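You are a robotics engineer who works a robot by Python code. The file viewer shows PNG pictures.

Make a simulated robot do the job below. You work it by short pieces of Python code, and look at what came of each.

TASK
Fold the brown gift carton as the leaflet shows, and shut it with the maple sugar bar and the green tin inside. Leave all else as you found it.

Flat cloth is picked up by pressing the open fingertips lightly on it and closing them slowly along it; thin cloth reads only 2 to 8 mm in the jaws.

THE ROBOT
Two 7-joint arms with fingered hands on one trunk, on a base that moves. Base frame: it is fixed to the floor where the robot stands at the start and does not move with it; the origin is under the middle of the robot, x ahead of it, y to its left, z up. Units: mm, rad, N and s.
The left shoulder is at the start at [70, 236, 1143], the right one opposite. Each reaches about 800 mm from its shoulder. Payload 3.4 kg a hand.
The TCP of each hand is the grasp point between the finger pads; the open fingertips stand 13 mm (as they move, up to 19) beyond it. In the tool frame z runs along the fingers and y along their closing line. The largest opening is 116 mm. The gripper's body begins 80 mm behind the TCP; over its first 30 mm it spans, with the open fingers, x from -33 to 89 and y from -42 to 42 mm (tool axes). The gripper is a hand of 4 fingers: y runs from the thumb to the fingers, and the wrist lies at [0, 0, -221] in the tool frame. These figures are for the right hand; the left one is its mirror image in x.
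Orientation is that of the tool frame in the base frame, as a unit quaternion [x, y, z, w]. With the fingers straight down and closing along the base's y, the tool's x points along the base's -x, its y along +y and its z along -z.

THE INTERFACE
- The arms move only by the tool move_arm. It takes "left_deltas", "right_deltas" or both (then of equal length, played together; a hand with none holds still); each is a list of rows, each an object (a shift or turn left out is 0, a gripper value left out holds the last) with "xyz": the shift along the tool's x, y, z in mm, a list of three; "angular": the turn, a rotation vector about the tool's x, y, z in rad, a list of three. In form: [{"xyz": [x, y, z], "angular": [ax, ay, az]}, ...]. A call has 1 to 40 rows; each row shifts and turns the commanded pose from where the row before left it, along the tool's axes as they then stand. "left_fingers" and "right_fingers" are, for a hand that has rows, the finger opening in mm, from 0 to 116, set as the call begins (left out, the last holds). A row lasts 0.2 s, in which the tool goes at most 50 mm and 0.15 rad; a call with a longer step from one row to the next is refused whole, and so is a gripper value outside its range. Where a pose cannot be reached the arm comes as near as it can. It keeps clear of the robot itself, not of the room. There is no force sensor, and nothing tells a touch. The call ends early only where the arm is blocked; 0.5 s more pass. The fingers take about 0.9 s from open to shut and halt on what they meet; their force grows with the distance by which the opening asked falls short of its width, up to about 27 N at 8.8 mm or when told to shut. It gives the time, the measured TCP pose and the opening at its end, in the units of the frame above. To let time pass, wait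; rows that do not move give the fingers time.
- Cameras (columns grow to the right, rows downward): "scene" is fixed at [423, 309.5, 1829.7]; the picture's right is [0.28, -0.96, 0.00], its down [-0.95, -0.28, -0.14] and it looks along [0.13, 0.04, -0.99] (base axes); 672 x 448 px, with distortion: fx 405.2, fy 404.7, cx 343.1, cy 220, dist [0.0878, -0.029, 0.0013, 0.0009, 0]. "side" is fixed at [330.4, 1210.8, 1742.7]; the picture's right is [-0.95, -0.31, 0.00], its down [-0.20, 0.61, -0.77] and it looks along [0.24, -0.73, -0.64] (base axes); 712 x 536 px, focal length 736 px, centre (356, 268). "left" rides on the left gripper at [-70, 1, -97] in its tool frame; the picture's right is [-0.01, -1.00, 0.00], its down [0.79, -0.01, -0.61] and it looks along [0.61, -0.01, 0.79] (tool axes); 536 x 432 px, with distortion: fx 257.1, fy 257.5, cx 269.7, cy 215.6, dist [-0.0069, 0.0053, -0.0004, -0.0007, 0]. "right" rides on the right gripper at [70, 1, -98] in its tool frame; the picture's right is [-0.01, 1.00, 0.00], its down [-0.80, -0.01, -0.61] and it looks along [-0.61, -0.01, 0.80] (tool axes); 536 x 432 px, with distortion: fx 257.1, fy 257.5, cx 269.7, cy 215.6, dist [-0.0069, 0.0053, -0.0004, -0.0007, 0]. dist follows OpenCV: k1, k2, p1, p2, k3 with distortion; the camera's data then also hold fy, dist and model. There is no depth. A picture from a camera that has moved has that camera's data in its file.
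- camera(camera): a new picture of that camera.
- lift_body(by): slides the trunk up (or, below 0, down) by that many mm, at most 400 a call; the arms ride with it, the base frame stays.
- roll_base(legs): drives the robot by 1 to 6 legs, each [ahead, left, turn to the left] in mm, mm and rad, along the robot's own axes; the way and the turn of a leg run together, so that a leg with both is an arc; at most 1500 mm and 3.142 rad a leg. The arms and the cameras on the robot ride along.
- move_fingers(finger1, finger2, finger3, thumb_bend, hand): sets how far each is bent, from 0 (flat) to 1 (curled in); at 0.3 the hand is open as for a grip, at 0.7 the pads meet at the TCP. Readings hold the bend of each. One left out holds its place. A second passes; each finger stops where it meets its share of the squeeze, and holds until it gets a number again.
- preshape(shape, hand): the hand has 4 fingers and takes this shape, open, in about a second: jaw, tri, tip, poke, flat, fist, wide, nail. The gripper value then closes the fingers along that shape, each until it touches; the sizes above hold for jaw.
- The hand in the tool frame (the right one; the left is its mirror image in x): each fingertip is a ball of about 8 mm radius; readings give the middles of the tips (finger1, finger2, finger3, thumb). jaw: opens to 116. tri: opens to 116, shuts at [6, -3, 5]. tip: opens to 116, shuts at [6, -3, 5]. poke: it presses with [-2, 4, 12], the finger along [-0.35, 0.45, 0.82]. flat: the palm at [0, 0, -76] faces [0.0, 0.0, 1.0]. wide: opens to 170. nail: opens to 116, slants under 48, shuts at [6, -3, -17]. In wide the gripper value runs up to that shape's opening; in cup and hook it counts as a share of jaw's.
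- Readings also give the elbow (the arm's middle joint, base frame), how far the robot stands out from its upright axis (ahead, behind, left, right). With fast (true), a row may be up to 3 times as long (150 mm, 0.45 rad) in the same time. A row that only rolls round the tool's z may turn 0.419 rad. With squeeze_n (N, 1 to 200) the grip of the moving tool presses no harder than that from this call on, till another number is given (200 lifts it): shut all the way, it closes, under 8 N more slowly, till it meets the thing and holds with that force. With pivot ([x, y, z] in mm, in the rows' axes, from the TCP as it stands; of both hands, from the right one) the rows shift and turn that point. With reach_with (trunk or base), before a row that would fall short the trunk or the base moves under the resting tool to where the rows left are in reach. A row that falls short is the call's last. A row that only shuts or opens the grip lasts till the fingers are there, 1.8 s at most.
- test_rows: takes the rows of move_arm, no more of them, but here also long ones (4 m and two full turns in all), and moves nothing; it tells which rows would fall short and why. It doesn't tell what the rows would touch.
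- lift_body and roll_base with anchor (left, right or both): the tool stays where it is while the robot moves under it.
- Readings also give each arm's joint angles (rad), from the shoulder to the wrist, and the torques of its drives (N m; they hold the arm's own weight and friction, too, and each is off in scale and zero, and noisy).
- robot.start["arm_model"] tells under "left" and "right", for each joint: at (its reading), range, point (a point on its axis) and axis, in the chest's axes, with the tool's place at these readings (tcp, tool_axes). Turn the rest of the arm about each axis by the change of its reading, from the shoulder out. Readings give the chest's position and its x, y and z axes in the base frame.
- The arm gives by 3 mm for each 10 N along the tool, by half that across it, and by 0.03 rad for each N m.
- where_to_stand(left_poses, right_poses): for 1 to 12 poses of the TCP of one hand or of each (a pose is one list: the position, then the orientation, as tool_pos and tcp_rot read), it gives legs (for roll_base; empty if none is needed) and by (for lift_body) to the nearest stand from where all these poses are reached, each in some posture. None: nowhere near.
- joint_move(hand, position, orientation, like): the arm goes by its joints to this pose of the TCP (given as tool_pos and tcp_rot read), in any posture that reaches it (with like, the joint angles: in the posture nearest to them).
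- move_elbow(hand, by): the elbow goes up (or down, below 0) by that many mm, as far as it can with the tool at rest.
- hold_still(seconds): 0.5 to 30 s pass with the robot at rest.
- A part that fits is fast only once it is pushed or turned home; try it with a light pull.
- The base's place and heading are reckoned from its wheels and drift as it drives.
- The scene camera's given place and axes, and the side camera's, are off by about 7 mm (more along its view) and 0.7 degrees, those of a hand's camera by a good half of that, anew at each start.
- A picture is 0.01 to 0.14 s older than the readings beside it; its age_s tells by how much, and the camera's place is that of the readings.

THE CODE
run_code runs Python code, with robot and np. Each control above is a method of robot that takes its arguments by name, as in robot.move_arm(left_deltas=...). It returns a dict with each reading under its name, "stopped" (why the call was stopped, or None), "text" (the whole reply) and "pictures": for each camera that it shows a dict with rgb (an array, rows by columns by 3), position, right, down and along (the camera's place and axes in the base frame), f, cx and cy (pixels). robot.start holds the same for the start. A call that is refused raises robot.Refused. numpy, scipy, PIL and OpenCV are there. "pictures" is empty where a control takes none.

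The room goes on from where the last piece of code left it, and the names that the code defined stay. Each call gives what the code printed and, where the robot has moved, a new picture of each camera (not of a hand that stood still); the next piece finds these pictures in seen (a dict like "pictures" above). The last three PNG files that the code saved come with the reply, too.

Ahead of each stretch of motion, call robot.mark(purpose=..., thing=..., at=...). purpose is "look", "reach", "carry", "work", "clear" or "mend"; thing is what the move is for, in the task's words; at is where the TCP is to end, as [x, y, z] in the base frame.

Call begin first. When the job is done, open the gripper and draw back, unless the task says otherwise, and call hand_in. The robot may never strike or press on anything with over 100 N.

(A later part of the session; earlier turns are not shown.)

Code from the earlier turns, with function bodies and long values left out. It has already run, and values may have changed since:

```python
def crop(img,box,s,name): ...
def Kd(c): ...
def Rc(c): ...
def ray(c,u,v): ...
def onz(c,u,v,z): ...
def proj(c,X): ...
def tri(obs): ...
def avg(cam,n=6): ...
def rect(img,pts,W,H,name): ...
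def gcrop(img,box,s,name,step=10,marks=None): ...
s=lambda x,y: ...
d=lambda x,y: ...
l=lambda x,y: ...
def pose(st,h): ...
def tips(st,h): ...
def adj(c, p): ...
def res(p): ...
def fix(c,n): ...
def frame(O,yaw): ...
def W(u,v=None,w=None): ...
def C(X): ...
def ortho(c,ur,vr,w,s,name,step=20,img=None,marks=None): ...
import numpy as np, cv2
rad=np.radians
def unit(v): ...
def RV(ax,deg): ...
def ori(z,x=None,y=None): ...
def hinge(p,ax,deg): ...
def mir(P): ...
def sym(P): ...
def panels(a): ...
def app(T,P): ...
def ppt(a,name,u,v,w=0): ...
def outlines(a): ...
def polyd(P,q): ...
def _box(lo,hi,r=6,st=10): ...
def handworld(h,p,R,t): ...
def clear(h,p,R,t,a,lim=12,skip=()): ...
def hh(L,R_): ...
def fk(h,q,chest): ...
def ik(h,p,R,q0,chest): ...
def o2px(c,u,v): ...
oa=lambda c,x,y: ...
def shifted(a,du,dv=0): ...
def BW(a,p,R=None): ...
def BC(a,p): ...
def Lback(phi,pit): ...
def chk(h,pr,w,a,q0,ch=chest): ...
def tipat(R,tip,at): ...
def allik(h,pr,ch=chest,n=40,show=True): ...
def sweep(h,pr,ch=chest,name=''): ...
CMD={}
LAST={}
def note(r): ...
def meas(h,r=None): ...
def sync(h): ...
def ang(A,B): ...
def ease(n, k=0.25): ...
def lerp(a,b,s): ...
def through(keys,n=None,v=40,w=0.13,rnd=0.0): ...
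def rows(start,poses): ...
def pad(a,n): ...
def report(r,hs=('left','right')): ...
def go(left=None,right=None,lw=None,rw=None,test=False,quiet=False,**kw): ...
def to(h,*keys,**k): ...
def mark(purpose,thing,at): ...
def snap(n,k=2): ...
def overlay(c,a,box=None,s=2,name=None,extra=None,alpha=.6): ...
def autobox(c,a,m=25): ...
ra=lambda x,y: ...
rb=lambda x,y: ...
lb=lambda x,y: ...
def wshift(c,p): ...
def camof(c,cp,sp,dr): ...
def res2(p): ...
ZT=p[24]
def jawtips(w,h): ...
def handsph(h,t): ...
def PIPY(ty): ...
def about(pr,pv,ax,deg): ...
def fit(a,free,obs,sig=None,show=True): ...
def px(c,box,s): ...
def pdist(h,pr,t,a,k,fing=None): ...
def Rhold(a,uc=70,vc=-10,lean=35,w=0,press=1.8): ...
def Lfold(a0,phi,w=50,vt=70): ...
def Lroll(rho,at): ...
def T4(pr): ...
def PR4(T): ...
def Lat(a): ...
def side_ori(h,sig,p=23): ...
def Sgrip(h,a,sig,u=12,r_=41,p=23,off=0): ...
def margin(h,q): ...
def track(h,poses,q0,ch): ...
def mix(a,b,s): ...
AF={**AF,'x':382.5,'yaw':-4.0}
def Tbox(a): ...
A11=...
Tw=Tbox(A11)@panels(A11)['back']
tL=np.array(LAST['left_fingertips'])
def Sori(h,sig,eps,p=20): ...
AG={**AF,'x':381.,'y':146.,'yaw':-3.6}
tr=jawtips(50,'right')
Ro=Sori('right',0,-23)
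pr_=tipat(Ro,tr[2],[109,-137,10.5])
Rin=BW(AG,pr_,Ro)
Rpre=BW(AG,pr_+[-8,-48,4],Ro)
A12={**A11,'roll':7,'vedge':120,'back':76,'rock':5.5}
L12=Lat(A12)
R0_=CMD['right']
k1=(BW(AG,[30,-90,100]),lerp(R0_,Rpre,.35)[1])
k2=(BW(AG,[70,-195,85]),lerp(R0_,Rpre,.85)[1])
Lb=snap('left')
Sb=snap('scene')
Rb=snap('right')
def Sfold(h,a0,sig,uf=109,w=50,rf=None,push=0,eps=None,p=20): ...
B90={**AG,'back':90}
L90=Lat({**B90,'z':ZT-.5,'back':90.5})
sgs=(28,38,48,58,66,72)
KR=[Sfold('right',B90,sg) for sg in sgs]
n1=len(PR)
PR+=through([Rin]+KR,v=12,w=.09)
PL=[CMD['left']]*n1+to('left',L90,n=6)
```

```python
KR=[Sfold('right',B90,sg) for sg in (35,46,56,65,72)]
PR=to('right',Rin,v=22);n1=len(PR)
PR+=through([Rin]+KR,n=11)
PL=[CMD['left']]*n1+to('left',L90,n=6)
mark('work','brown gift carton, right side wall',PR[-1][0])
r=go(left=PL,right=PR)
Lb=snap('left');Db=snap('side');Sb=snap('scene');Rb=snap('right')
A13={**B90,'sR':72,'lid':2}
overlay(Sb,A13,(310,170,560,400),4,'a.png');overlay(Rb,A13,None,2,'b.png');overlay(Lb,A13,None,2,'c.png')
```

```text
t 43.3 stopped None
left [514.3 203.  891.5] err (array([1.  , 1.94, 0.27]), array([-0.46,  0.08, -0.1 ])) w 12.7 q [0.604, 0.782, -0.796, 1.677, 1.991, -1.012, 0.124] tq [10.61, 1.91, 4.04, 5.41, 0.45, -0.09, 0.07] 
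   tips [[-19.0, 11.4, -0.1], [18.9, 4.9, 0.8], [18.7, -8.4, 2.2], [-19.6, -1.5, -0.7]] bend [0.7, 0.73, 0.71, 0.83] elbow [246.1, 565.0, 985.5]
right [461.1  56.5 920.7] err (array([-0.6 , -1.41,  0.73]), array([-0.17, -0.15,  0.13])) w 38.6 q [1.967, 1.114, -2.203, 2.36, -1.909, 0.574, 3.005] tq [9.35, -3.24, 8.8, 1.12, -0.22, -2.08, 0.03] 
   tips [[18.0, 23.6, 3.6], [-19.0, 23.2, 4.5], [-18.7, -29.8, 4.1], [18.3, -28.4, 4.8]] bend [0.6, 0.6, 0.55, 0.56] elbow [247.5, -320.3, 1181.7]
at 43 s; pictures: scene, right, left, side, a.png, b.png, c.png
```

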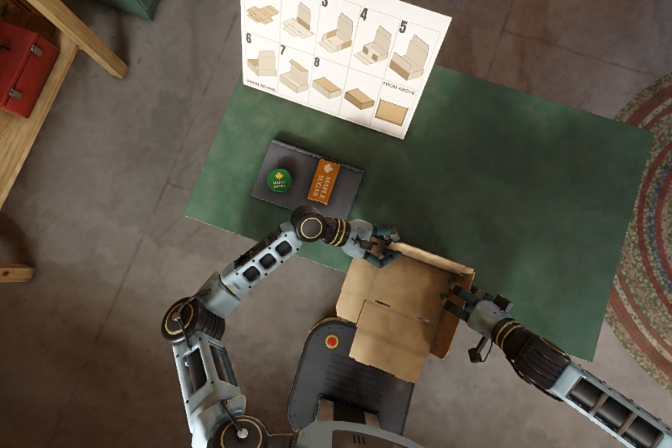

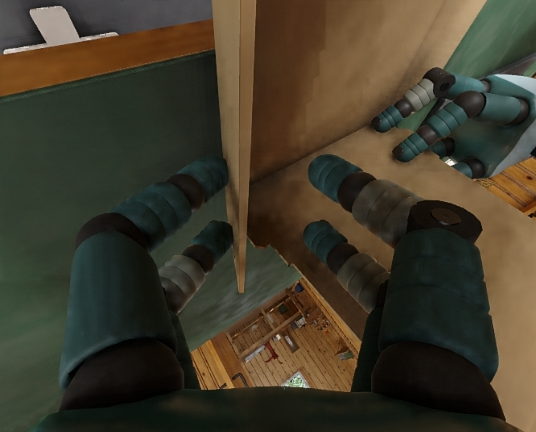

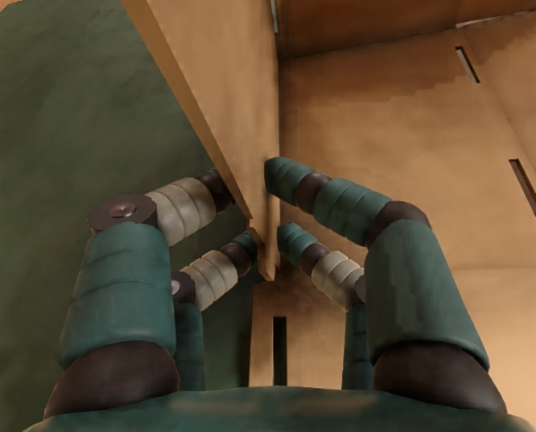

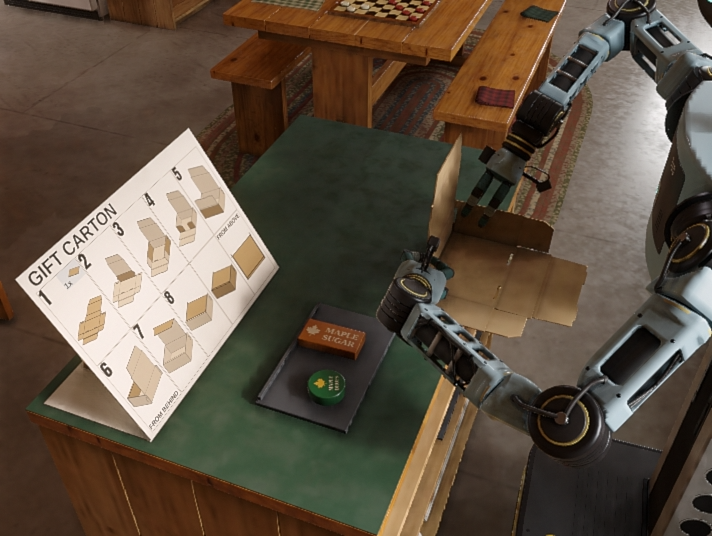

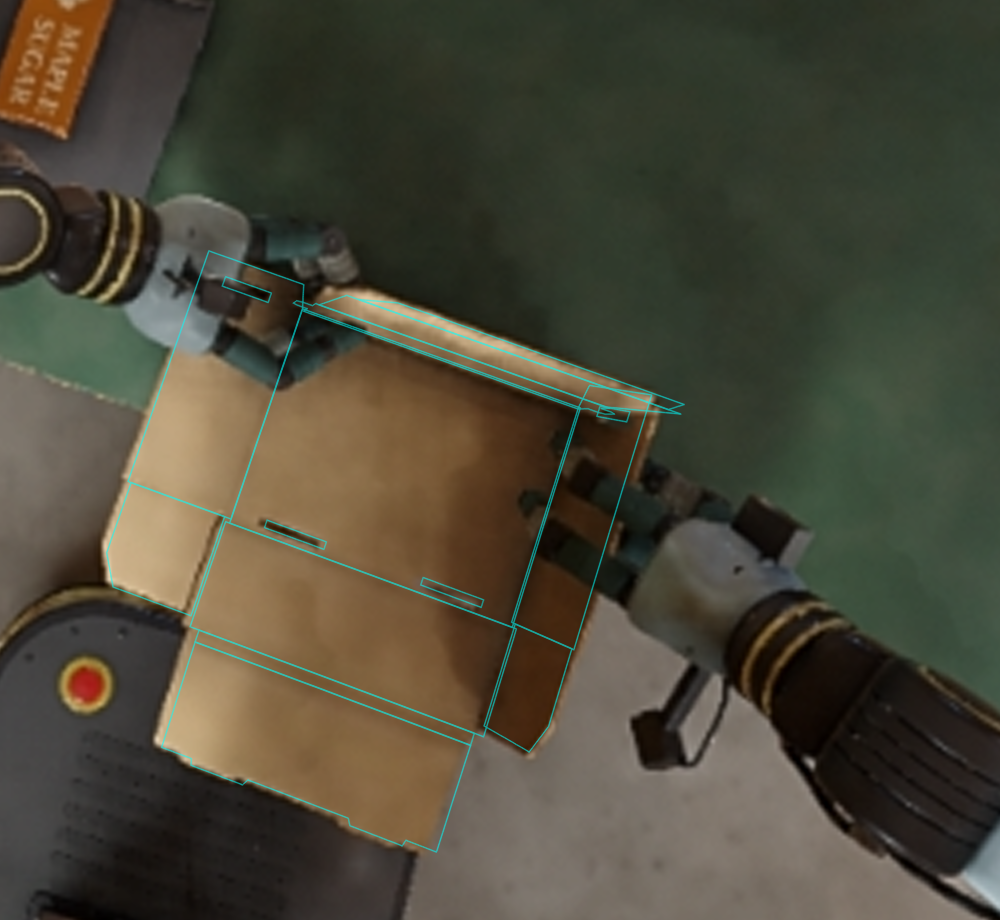

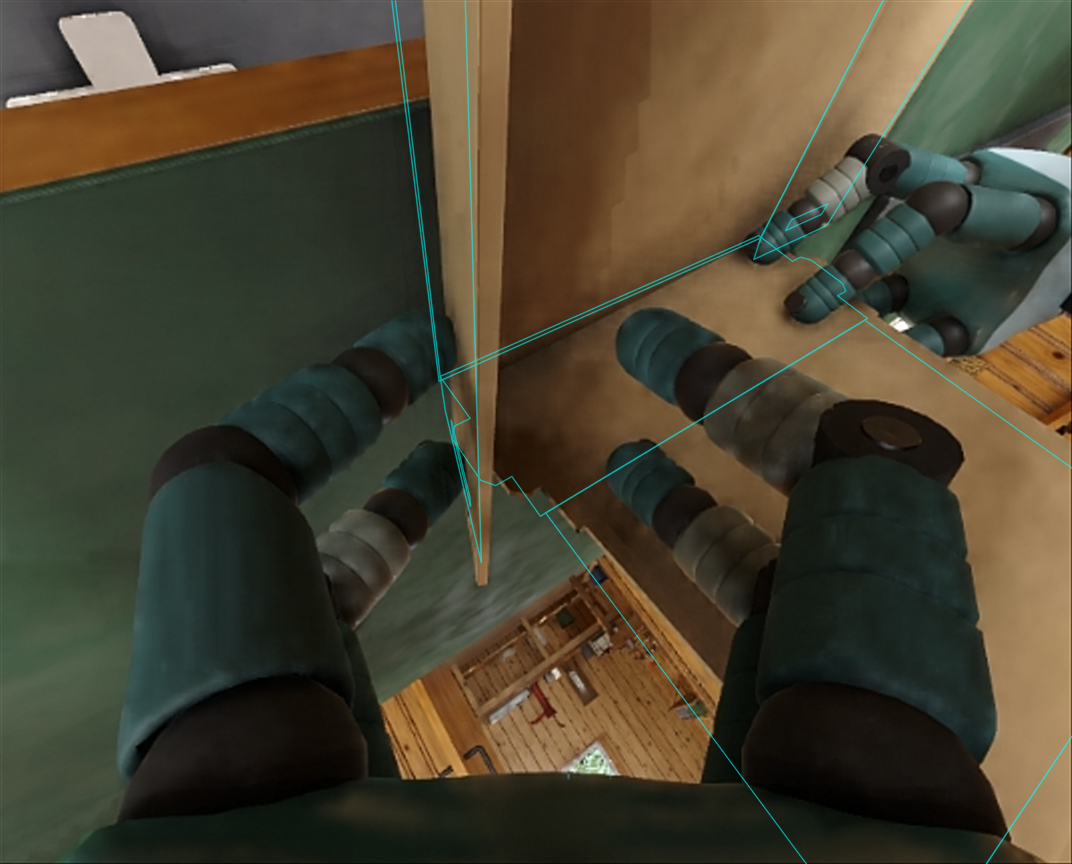

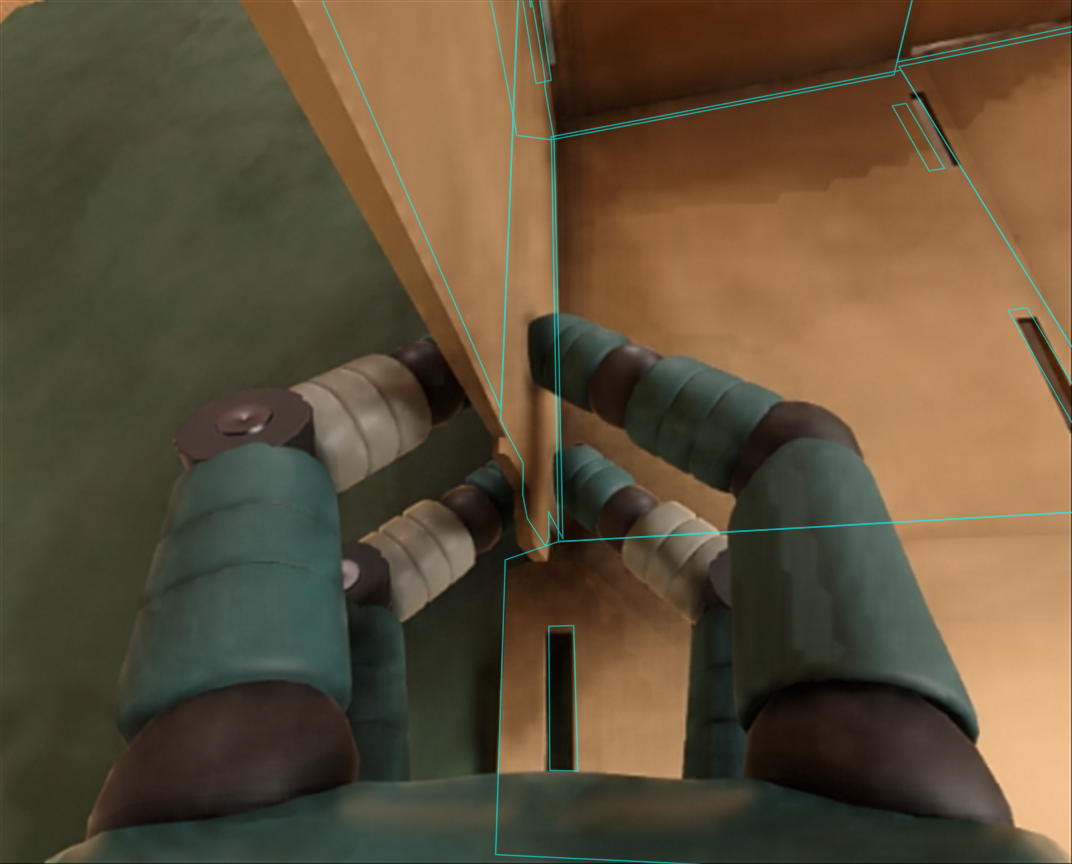

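```python
r=robot.camera(camera='right');print(r['text'][:1500])
l_=px(Lb,(0,0),2);s_=px(Sb,(310,170),4);r_=px(Rb,(0,0),2)
overlay(Db,None,(400,120,600,350),5,'a.png');overlay(Lb,None,(220,0,380,120),8,'b.png');overlay(Rb,None,(200,150,340,320),7,'c.png')
```

```text
taken
at 43 s; pictures: a.png, b.png, c.png
```

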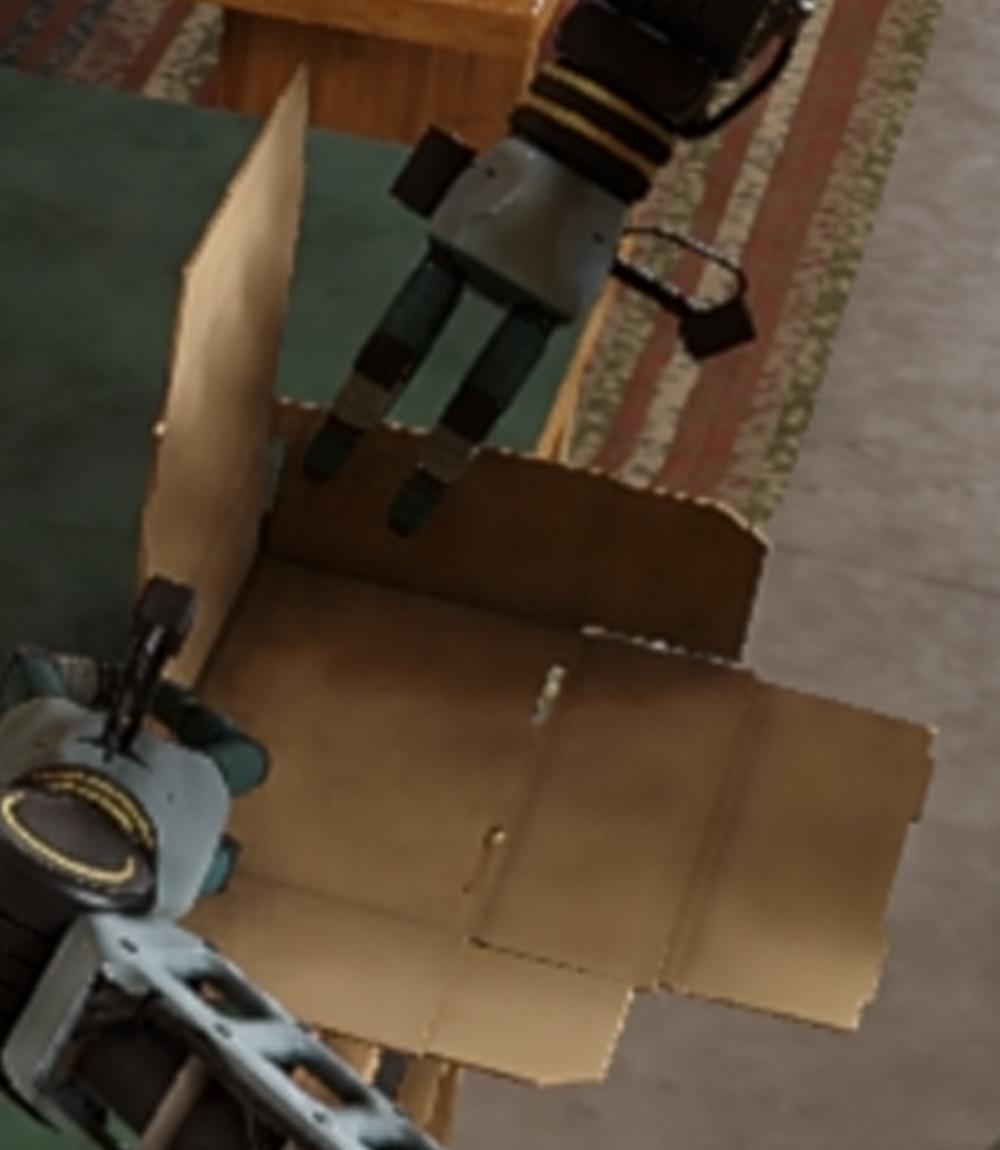

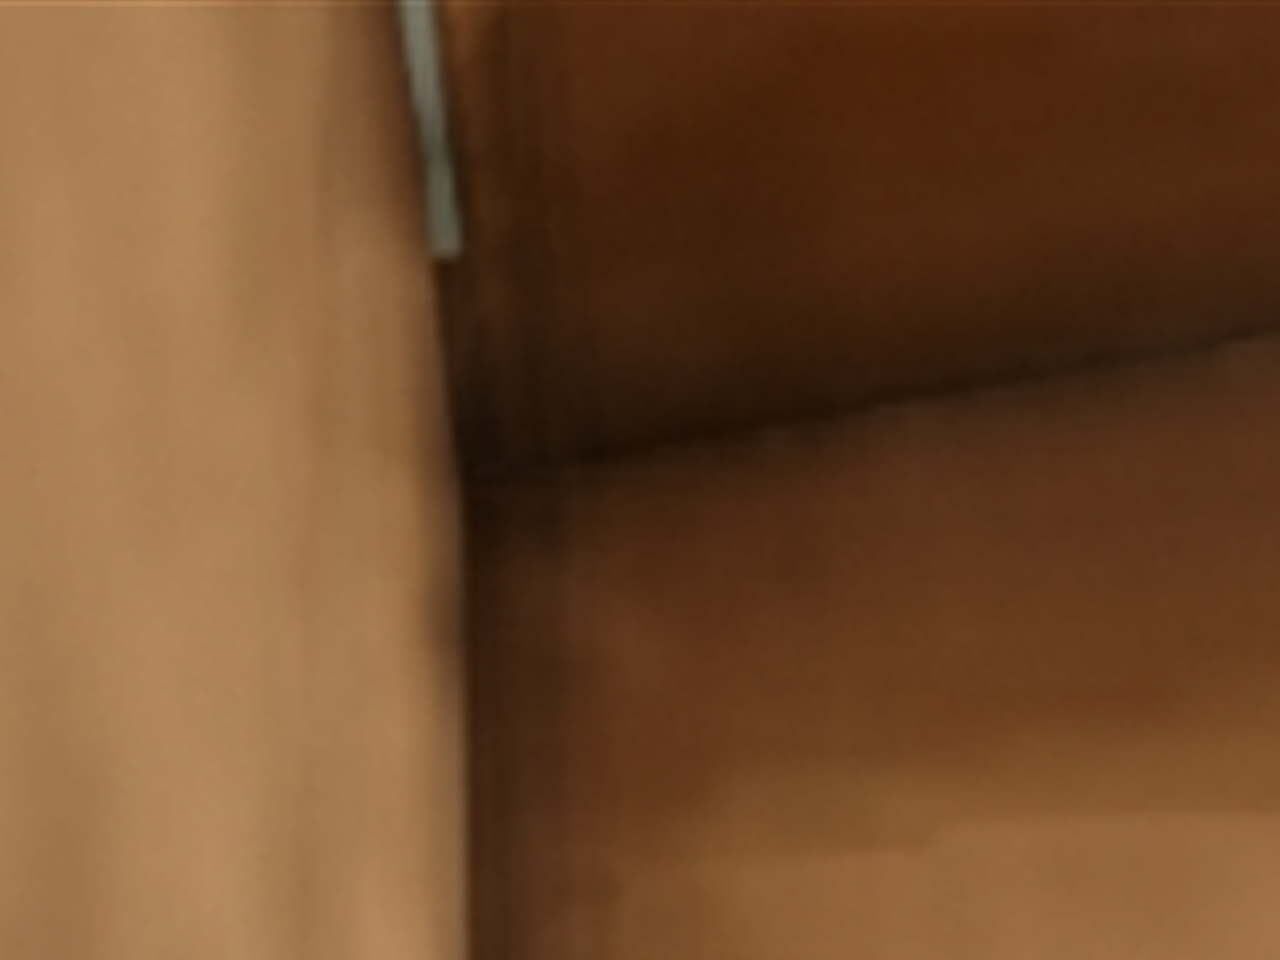

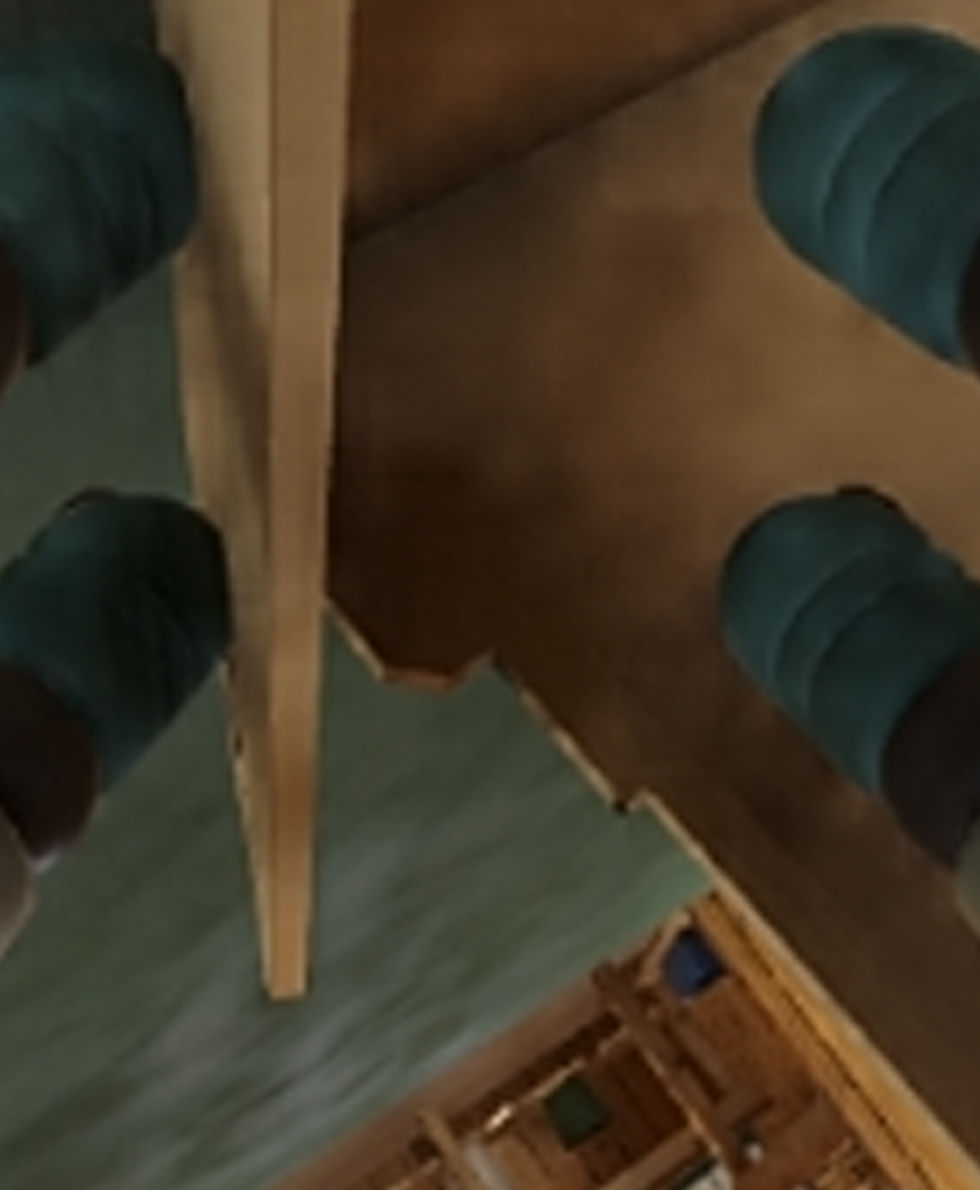

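```python
d_=px(Db,(400,120),5);l_=px(Lb,(0,0),2);l8=px(Lb,(220,0),8);r7=px(Rb,(200,150),7);r_=px(Rb,(0,0),2)
obs=[d_('tuckR',304,60),d_('tuckL',184,270),d_('lidL',156,430),d_('slotR',549,694),d_('slotL',484,860),d_('inL',856,1030),d_('inR',934,729),d_('eL',604,1080),d_('FL',473,941),d_('FR',584,630),d_('eR0',741,663),d_('eR',768,545),
 s_('sRb',653,394),s_('inL',156,742),s_('inR',434,851),s_('eL',108,583),s_('FL',222,518),s_('slotL',293,535),s_('eR',530,757),
 l_(('sL',130.7,106.5),561,627),l_('slotR',935,129),l_('backL',500,447),l8(('base',130,-85,0),465,478),l8(('sR',127.7,-106.5,0),461,256),
 r7(('sR',145,-150,-1),286,1000),r7(('back',194,-85,0),612,806),r7(('back',176,-85,0),493,655),r7(('back',172,-94,0),385,680)]
A13=fit({**A13,'sR':66,'roll':2,'vedge':86},['x','y','z','yaw','roll','back','lid','sR','sL'],obs,sig={'lid':3,'z':1.5,'sL':2})
Tw=Tbox(A13)@panels(A13)['back'];print(app(np.linalg.inv(Tw),tips(LAST,'left')));print(app(np.linalg.inv(Tbox(A13)@panels(A13)['sR']),tips(LAST,'right')))
overlay(Lb,A13,(220,0,380,120),8,'b.png');overlay(Rb,A13,(200,150,340,320),7,'c.png')
```

```text
{'x': '380.5+-0.5', 'y': '148.8+-0.7', 'z': '862.1+-0.9', 'yaw': '-4.4+-0.1', 'roll': '2.9+-0.2', 'back': '89.8+-0.4', 'lid': '2.1+-0.6', 'sR': '63.6+-0.6', 'sL': '2.9+-1.5'} cam shifts [-0.1 -0.1 -0.  -0.  -0.  -0.1 -0.7 -0.7 -1.6  1.5  1.9  2.2]
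[('tuckR', [-0.2, -0.7]), ('tuckL', [0.5, -0.7]), ('lidL', [-0.1, 0.3]), ('slotR', [-0.3, 0.3]), ('slotL', [0.1, 0.5]), ('inL', [0.1, 0.0]), ('inR', [0.3, -0.2]), ('eL', [0.0, 0.1]), ('FL', [-0.9, 0.2]), ('FR', [0.1, 0.3]), ('eR0', [-0.4, 0.1]), ('eR', [0.2, -0.6]), ('sRb', [2.4, 1.9]), ('inL', [-0.3, 0.1]), ('inR', [-1.4, 0.7]), ('eL', [0.1, -0.5]), ('FL', [0.0, -0.8]), ('slotL', [-0.6, -0.6]), ('eR', [0.7, 0.0]), (('sL', 130.7, 106.5), [0.5, 0.5]), ('slotR', [-2.3, -0.9]), ('backL', [-0.1, 0.0]), (('base', 130, -85, 0), [0.3, 1.5]), (('sR', 127.7, -106.5, 0), [-0.1, -1.4]), (('sR', 145, -150, -1), [0.5, 0.9]), (('back', 194, -85, 0), [0.4, 0.2]), (('back', 176, -85, 0), [-0.7, -0.4]), (('back', 172, -94, 0), [-0.7, -1.4])]
[[179.1  54.2  -7. ]
 [144.4  70.8  -7.4]
 [141.3  69.4   5.6]
 [177.4  54.4   5.8]]
[[  68.9 -127.9   42.2]
 [ 104.  -139.5   43.8]
 [ 109.9 -129.5   -7.9]
 [  75.2 -116.7   -8.2]]
at 43 s; pictures: b.png, c.png
```

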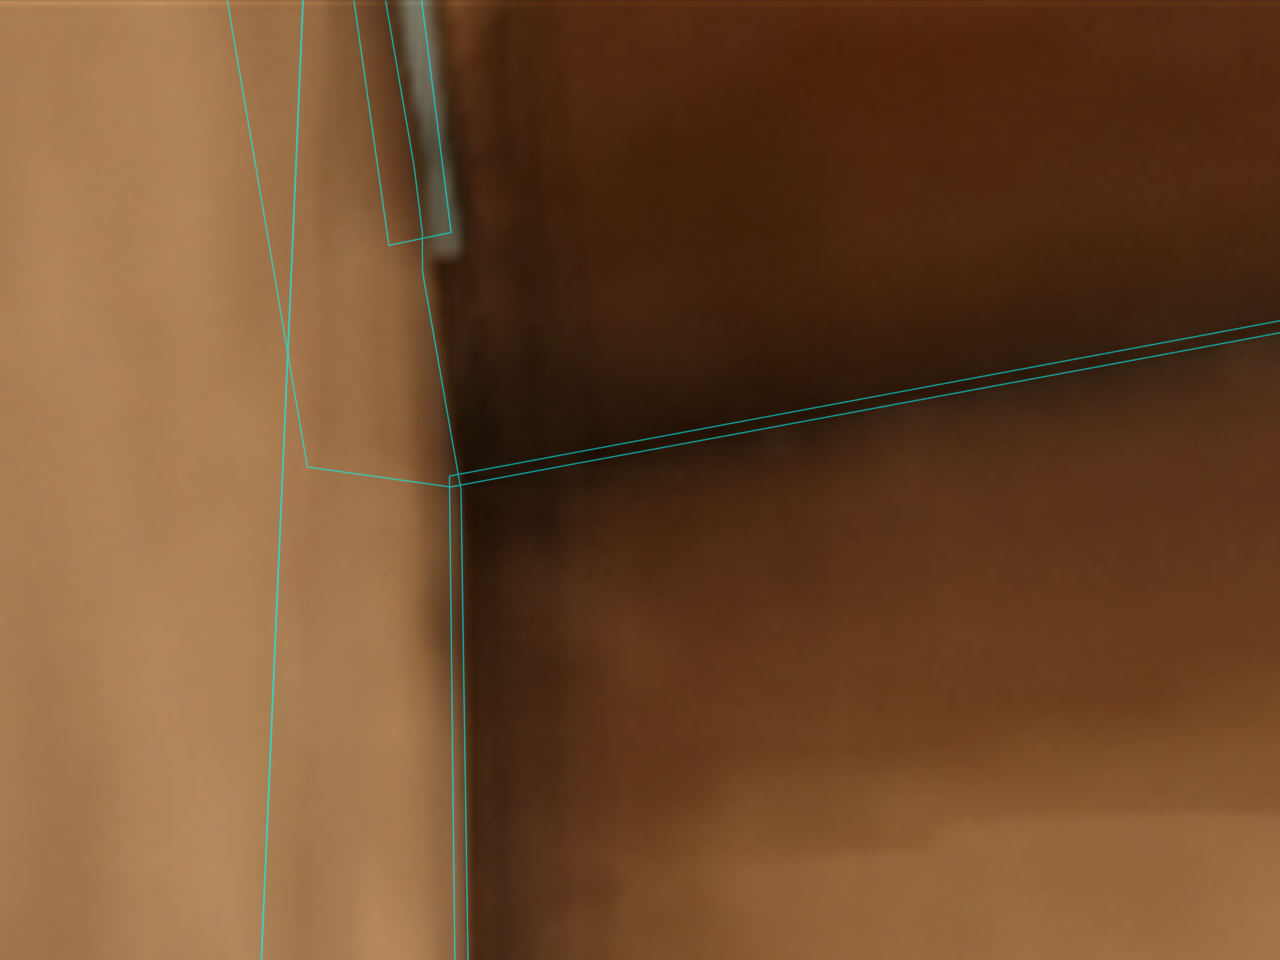

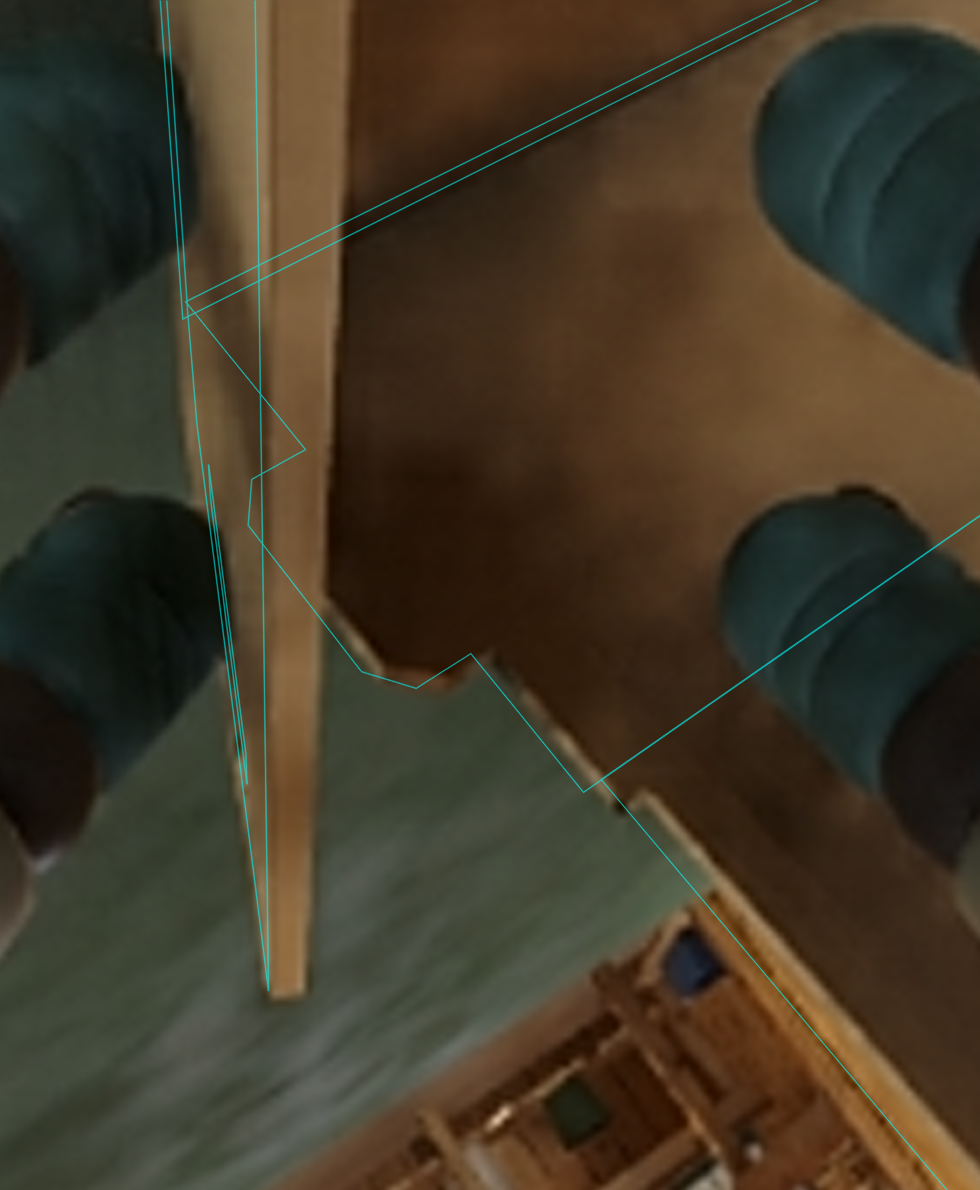

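```python
tR=np.array(LAST['right_fingertips'])
B90={**AG,'x':380.7,'y':148.,'yaw':-4.2,'back':90,'lid':2}
def Spush(h,a0,sig,t,d=-8.3,uf=109,rf=43,eps=None,p=20):
    k='sR' if h=='right' else 'sL';s=-1 if h=='right' else 1
    R=Sori(h,sig,eps,p);return BW(a0,tipat(R,t[2],app(panels({k:sig})[k],[uf,s*(86+rf),d])),R)
KR=[Spush('right',B90,80,tR,eps=26,rf=44),Spush('right',B90,90,tR,d=-6.3,eps=33,rf=42)]
print([BC(B90,k[0]) for k in [CMD['right']]+KR])
PR=to('right',*KR,n=7)
Ln=about(CMD['left'],BW(B90,[131,0,-1.5]),-Tbox(B90)[:3,1],.6)
rr=go(left=[Ln],right=PR,test=True)
if 'every row' in rr['text']:
    mark('work','brown gift carton, right side wall',PR[-1][0])
    r=go(left=[Ln],right=PR)
    Lb=snap('left');Db=snap('side');Sb=snap('scene');Rb=snap('right')
    A14={**B90,'sR':90}
    overlay(Sb,A14,(310,170,560,400),4,'a.png');overlay(Rb,None,(150,100,400,350),4,'b.png');overlay(Lb,None,(200,0,400,150),6,'c.png')
```

```text
[array([ 87.4, -83.9,  56.9]), array([ 85.7, -77.8,  54.6]), array([ 84.7, -68.5,  53.1])]
7 rows: every row is in reach
left fingertips at the last pose, as now bent (base frame): [[520.0, 193.0, 910.0], [522.0, 207.0, 875.0], [509.0, 207.0, 872.0], [507.0, 194.0, 908.0]]
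right fingertips at the last pose, as now bent (base frame): [[440.0, 95.0, 919.0], [475.0, 93.0, 932.0], [482.0, 48.0, 905.0], [446.0, 52.0, 893.0]]
t 45.4 stopped None
left [512.6 203.7 890.7] err (array([-0.39,  2.62, -0.5 ]), array([0.24, 0.11, 0.02])) w 12.6 q [0.607, 0.787, -0.799, 1.688, 1.977, -1.009, 0.129] tq [10.27, 1.13, 4.3, 5.84, 0.83, -0.07, 0.06] 
   tips [[-19.3, 11.4, 1.6], [18.9, 4.9, 0.8], [19.0, -7.9, 1.0], [-19.1, -2.9, -1.6]] bend [0.7, 0.72, 0.71, 0.83] elbow [244.1, 562.9, 985.7]
right [458.3  72.4 917.4] err (array([-1.85, -1.04,  1.27]), array([-0.26, -0.23, -0.2 ])) w 41.8 q [1.843, 1.052, -2.046, 2.335, -1.892, 0.677, 2.944] tq [9.92, -1.89, 8.19, 1.48, -0.28, -2.04, 0.03] 
   tips [[20.0, 26.8, 4.4], [-18.6, 25.5, 4.5], [-19.5, -32.5, 5.1], [18.9, -29.8, 4.4]] bend [0.58, 0.57, 0.53, 0.55] elbow [266.5, -312.0, 1171.3]
at 45 s; pictures: scene, right, side, a.png, b.png, c.png
```

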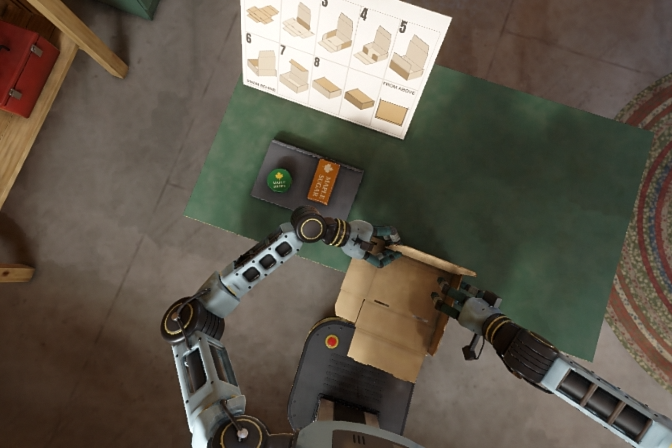

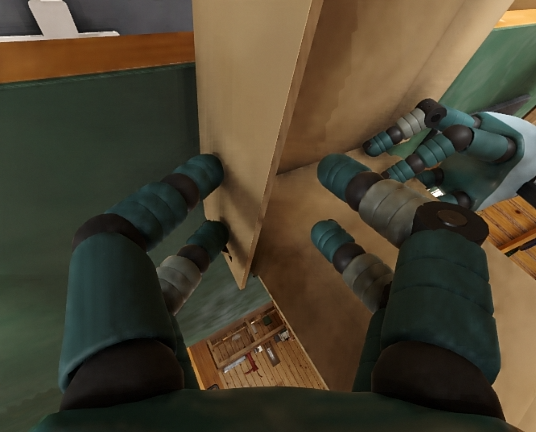

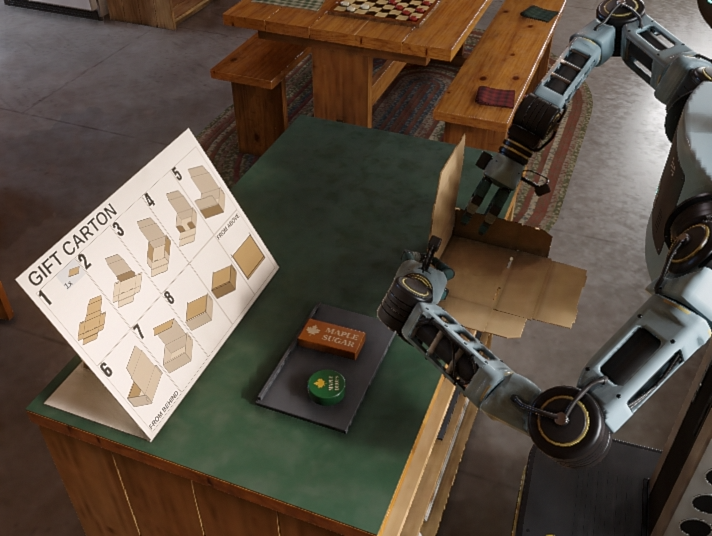

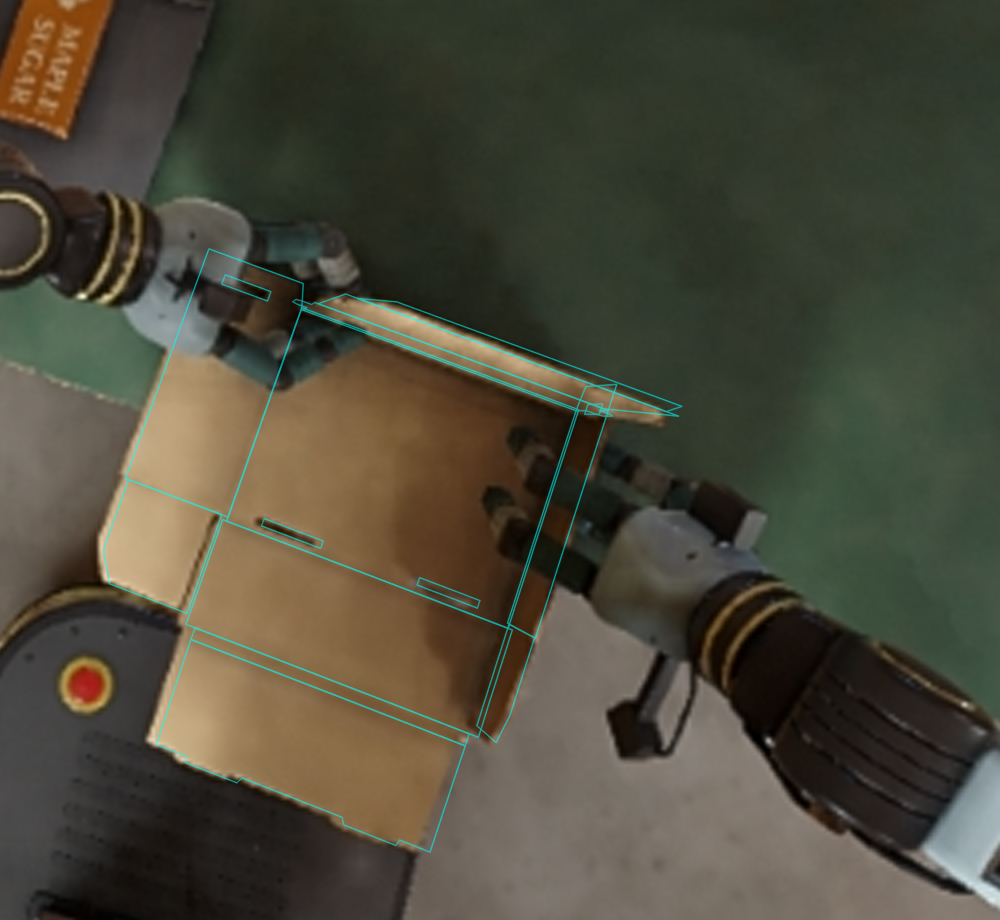

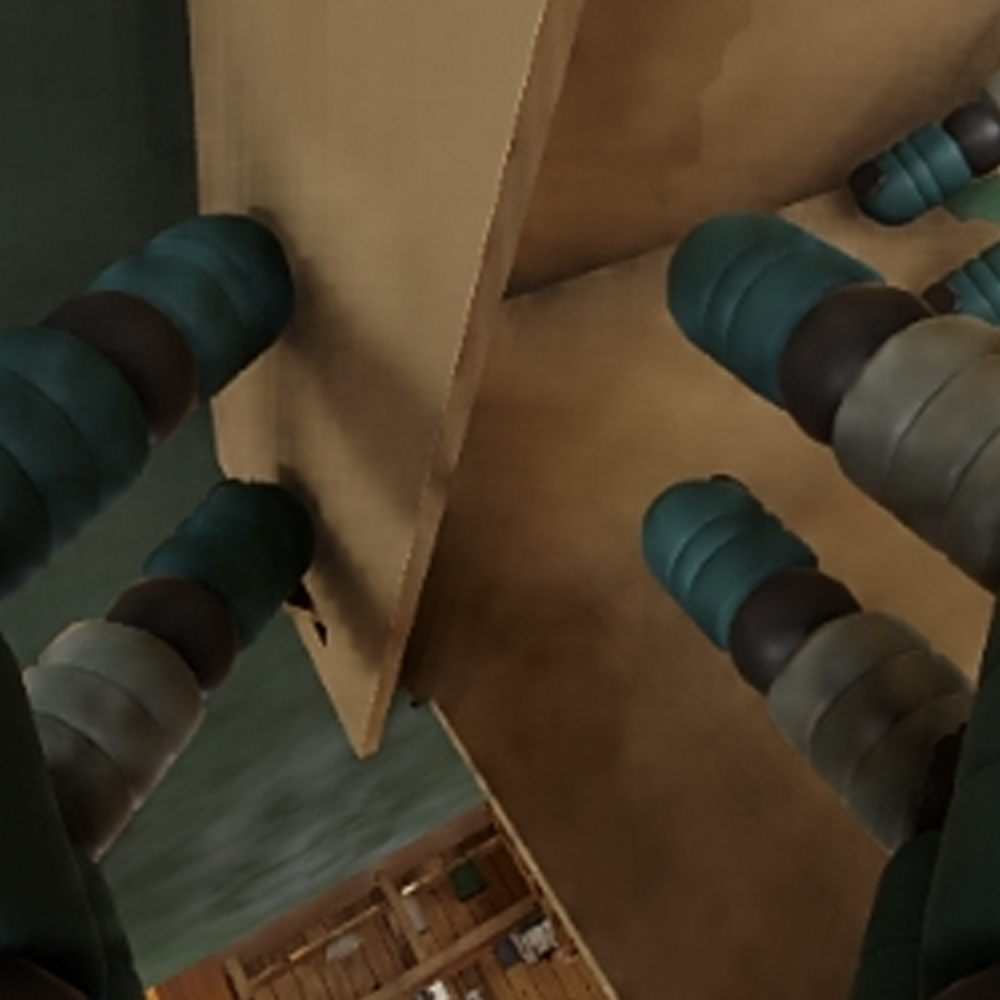

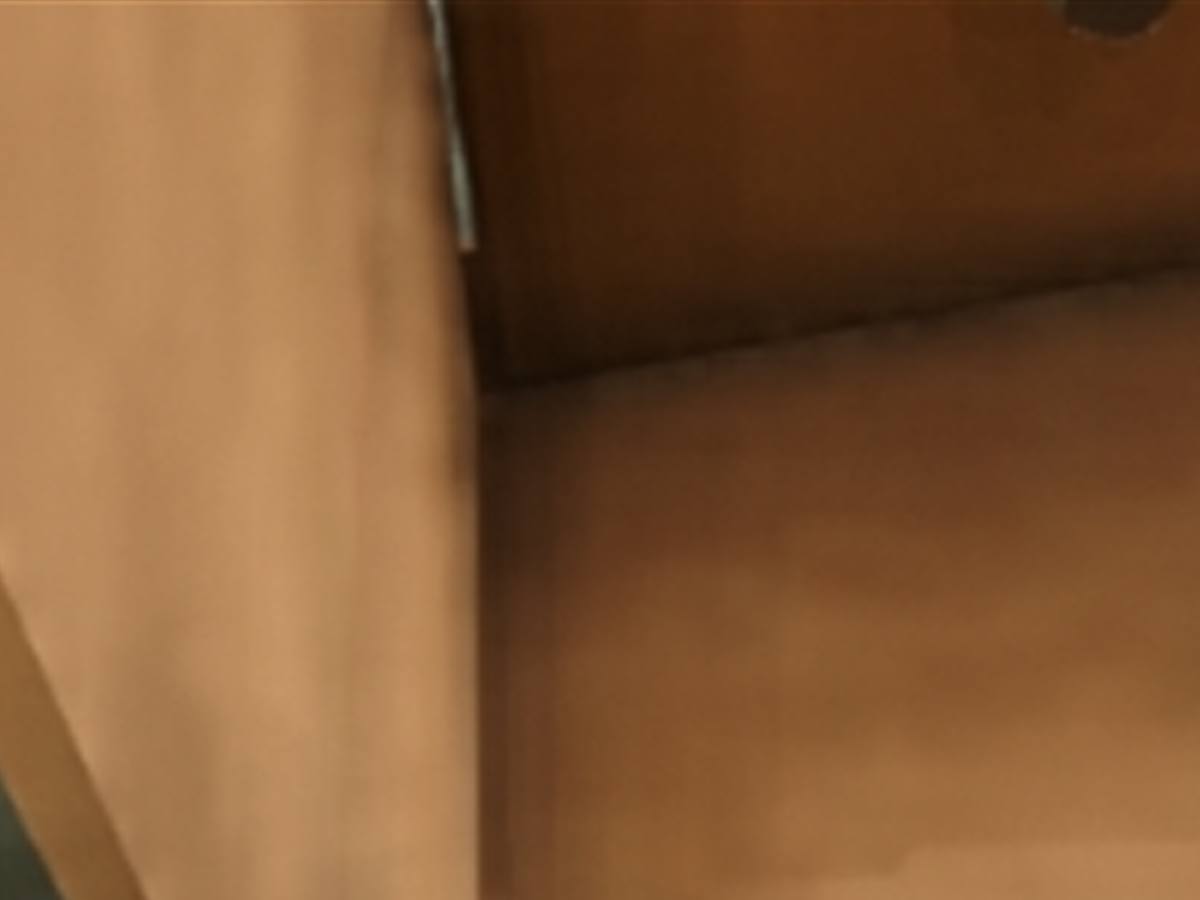

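```python
overlay(Rb,None,(200,200,290,310),11,'a.png');overlay(Db,None,(420,180,570,300),7,'b.png');overlay(Sb,None,(420,245,490,320),12,'c.png')
```

```text
at 45 s; pictures: a.png, b.png, c.png
```

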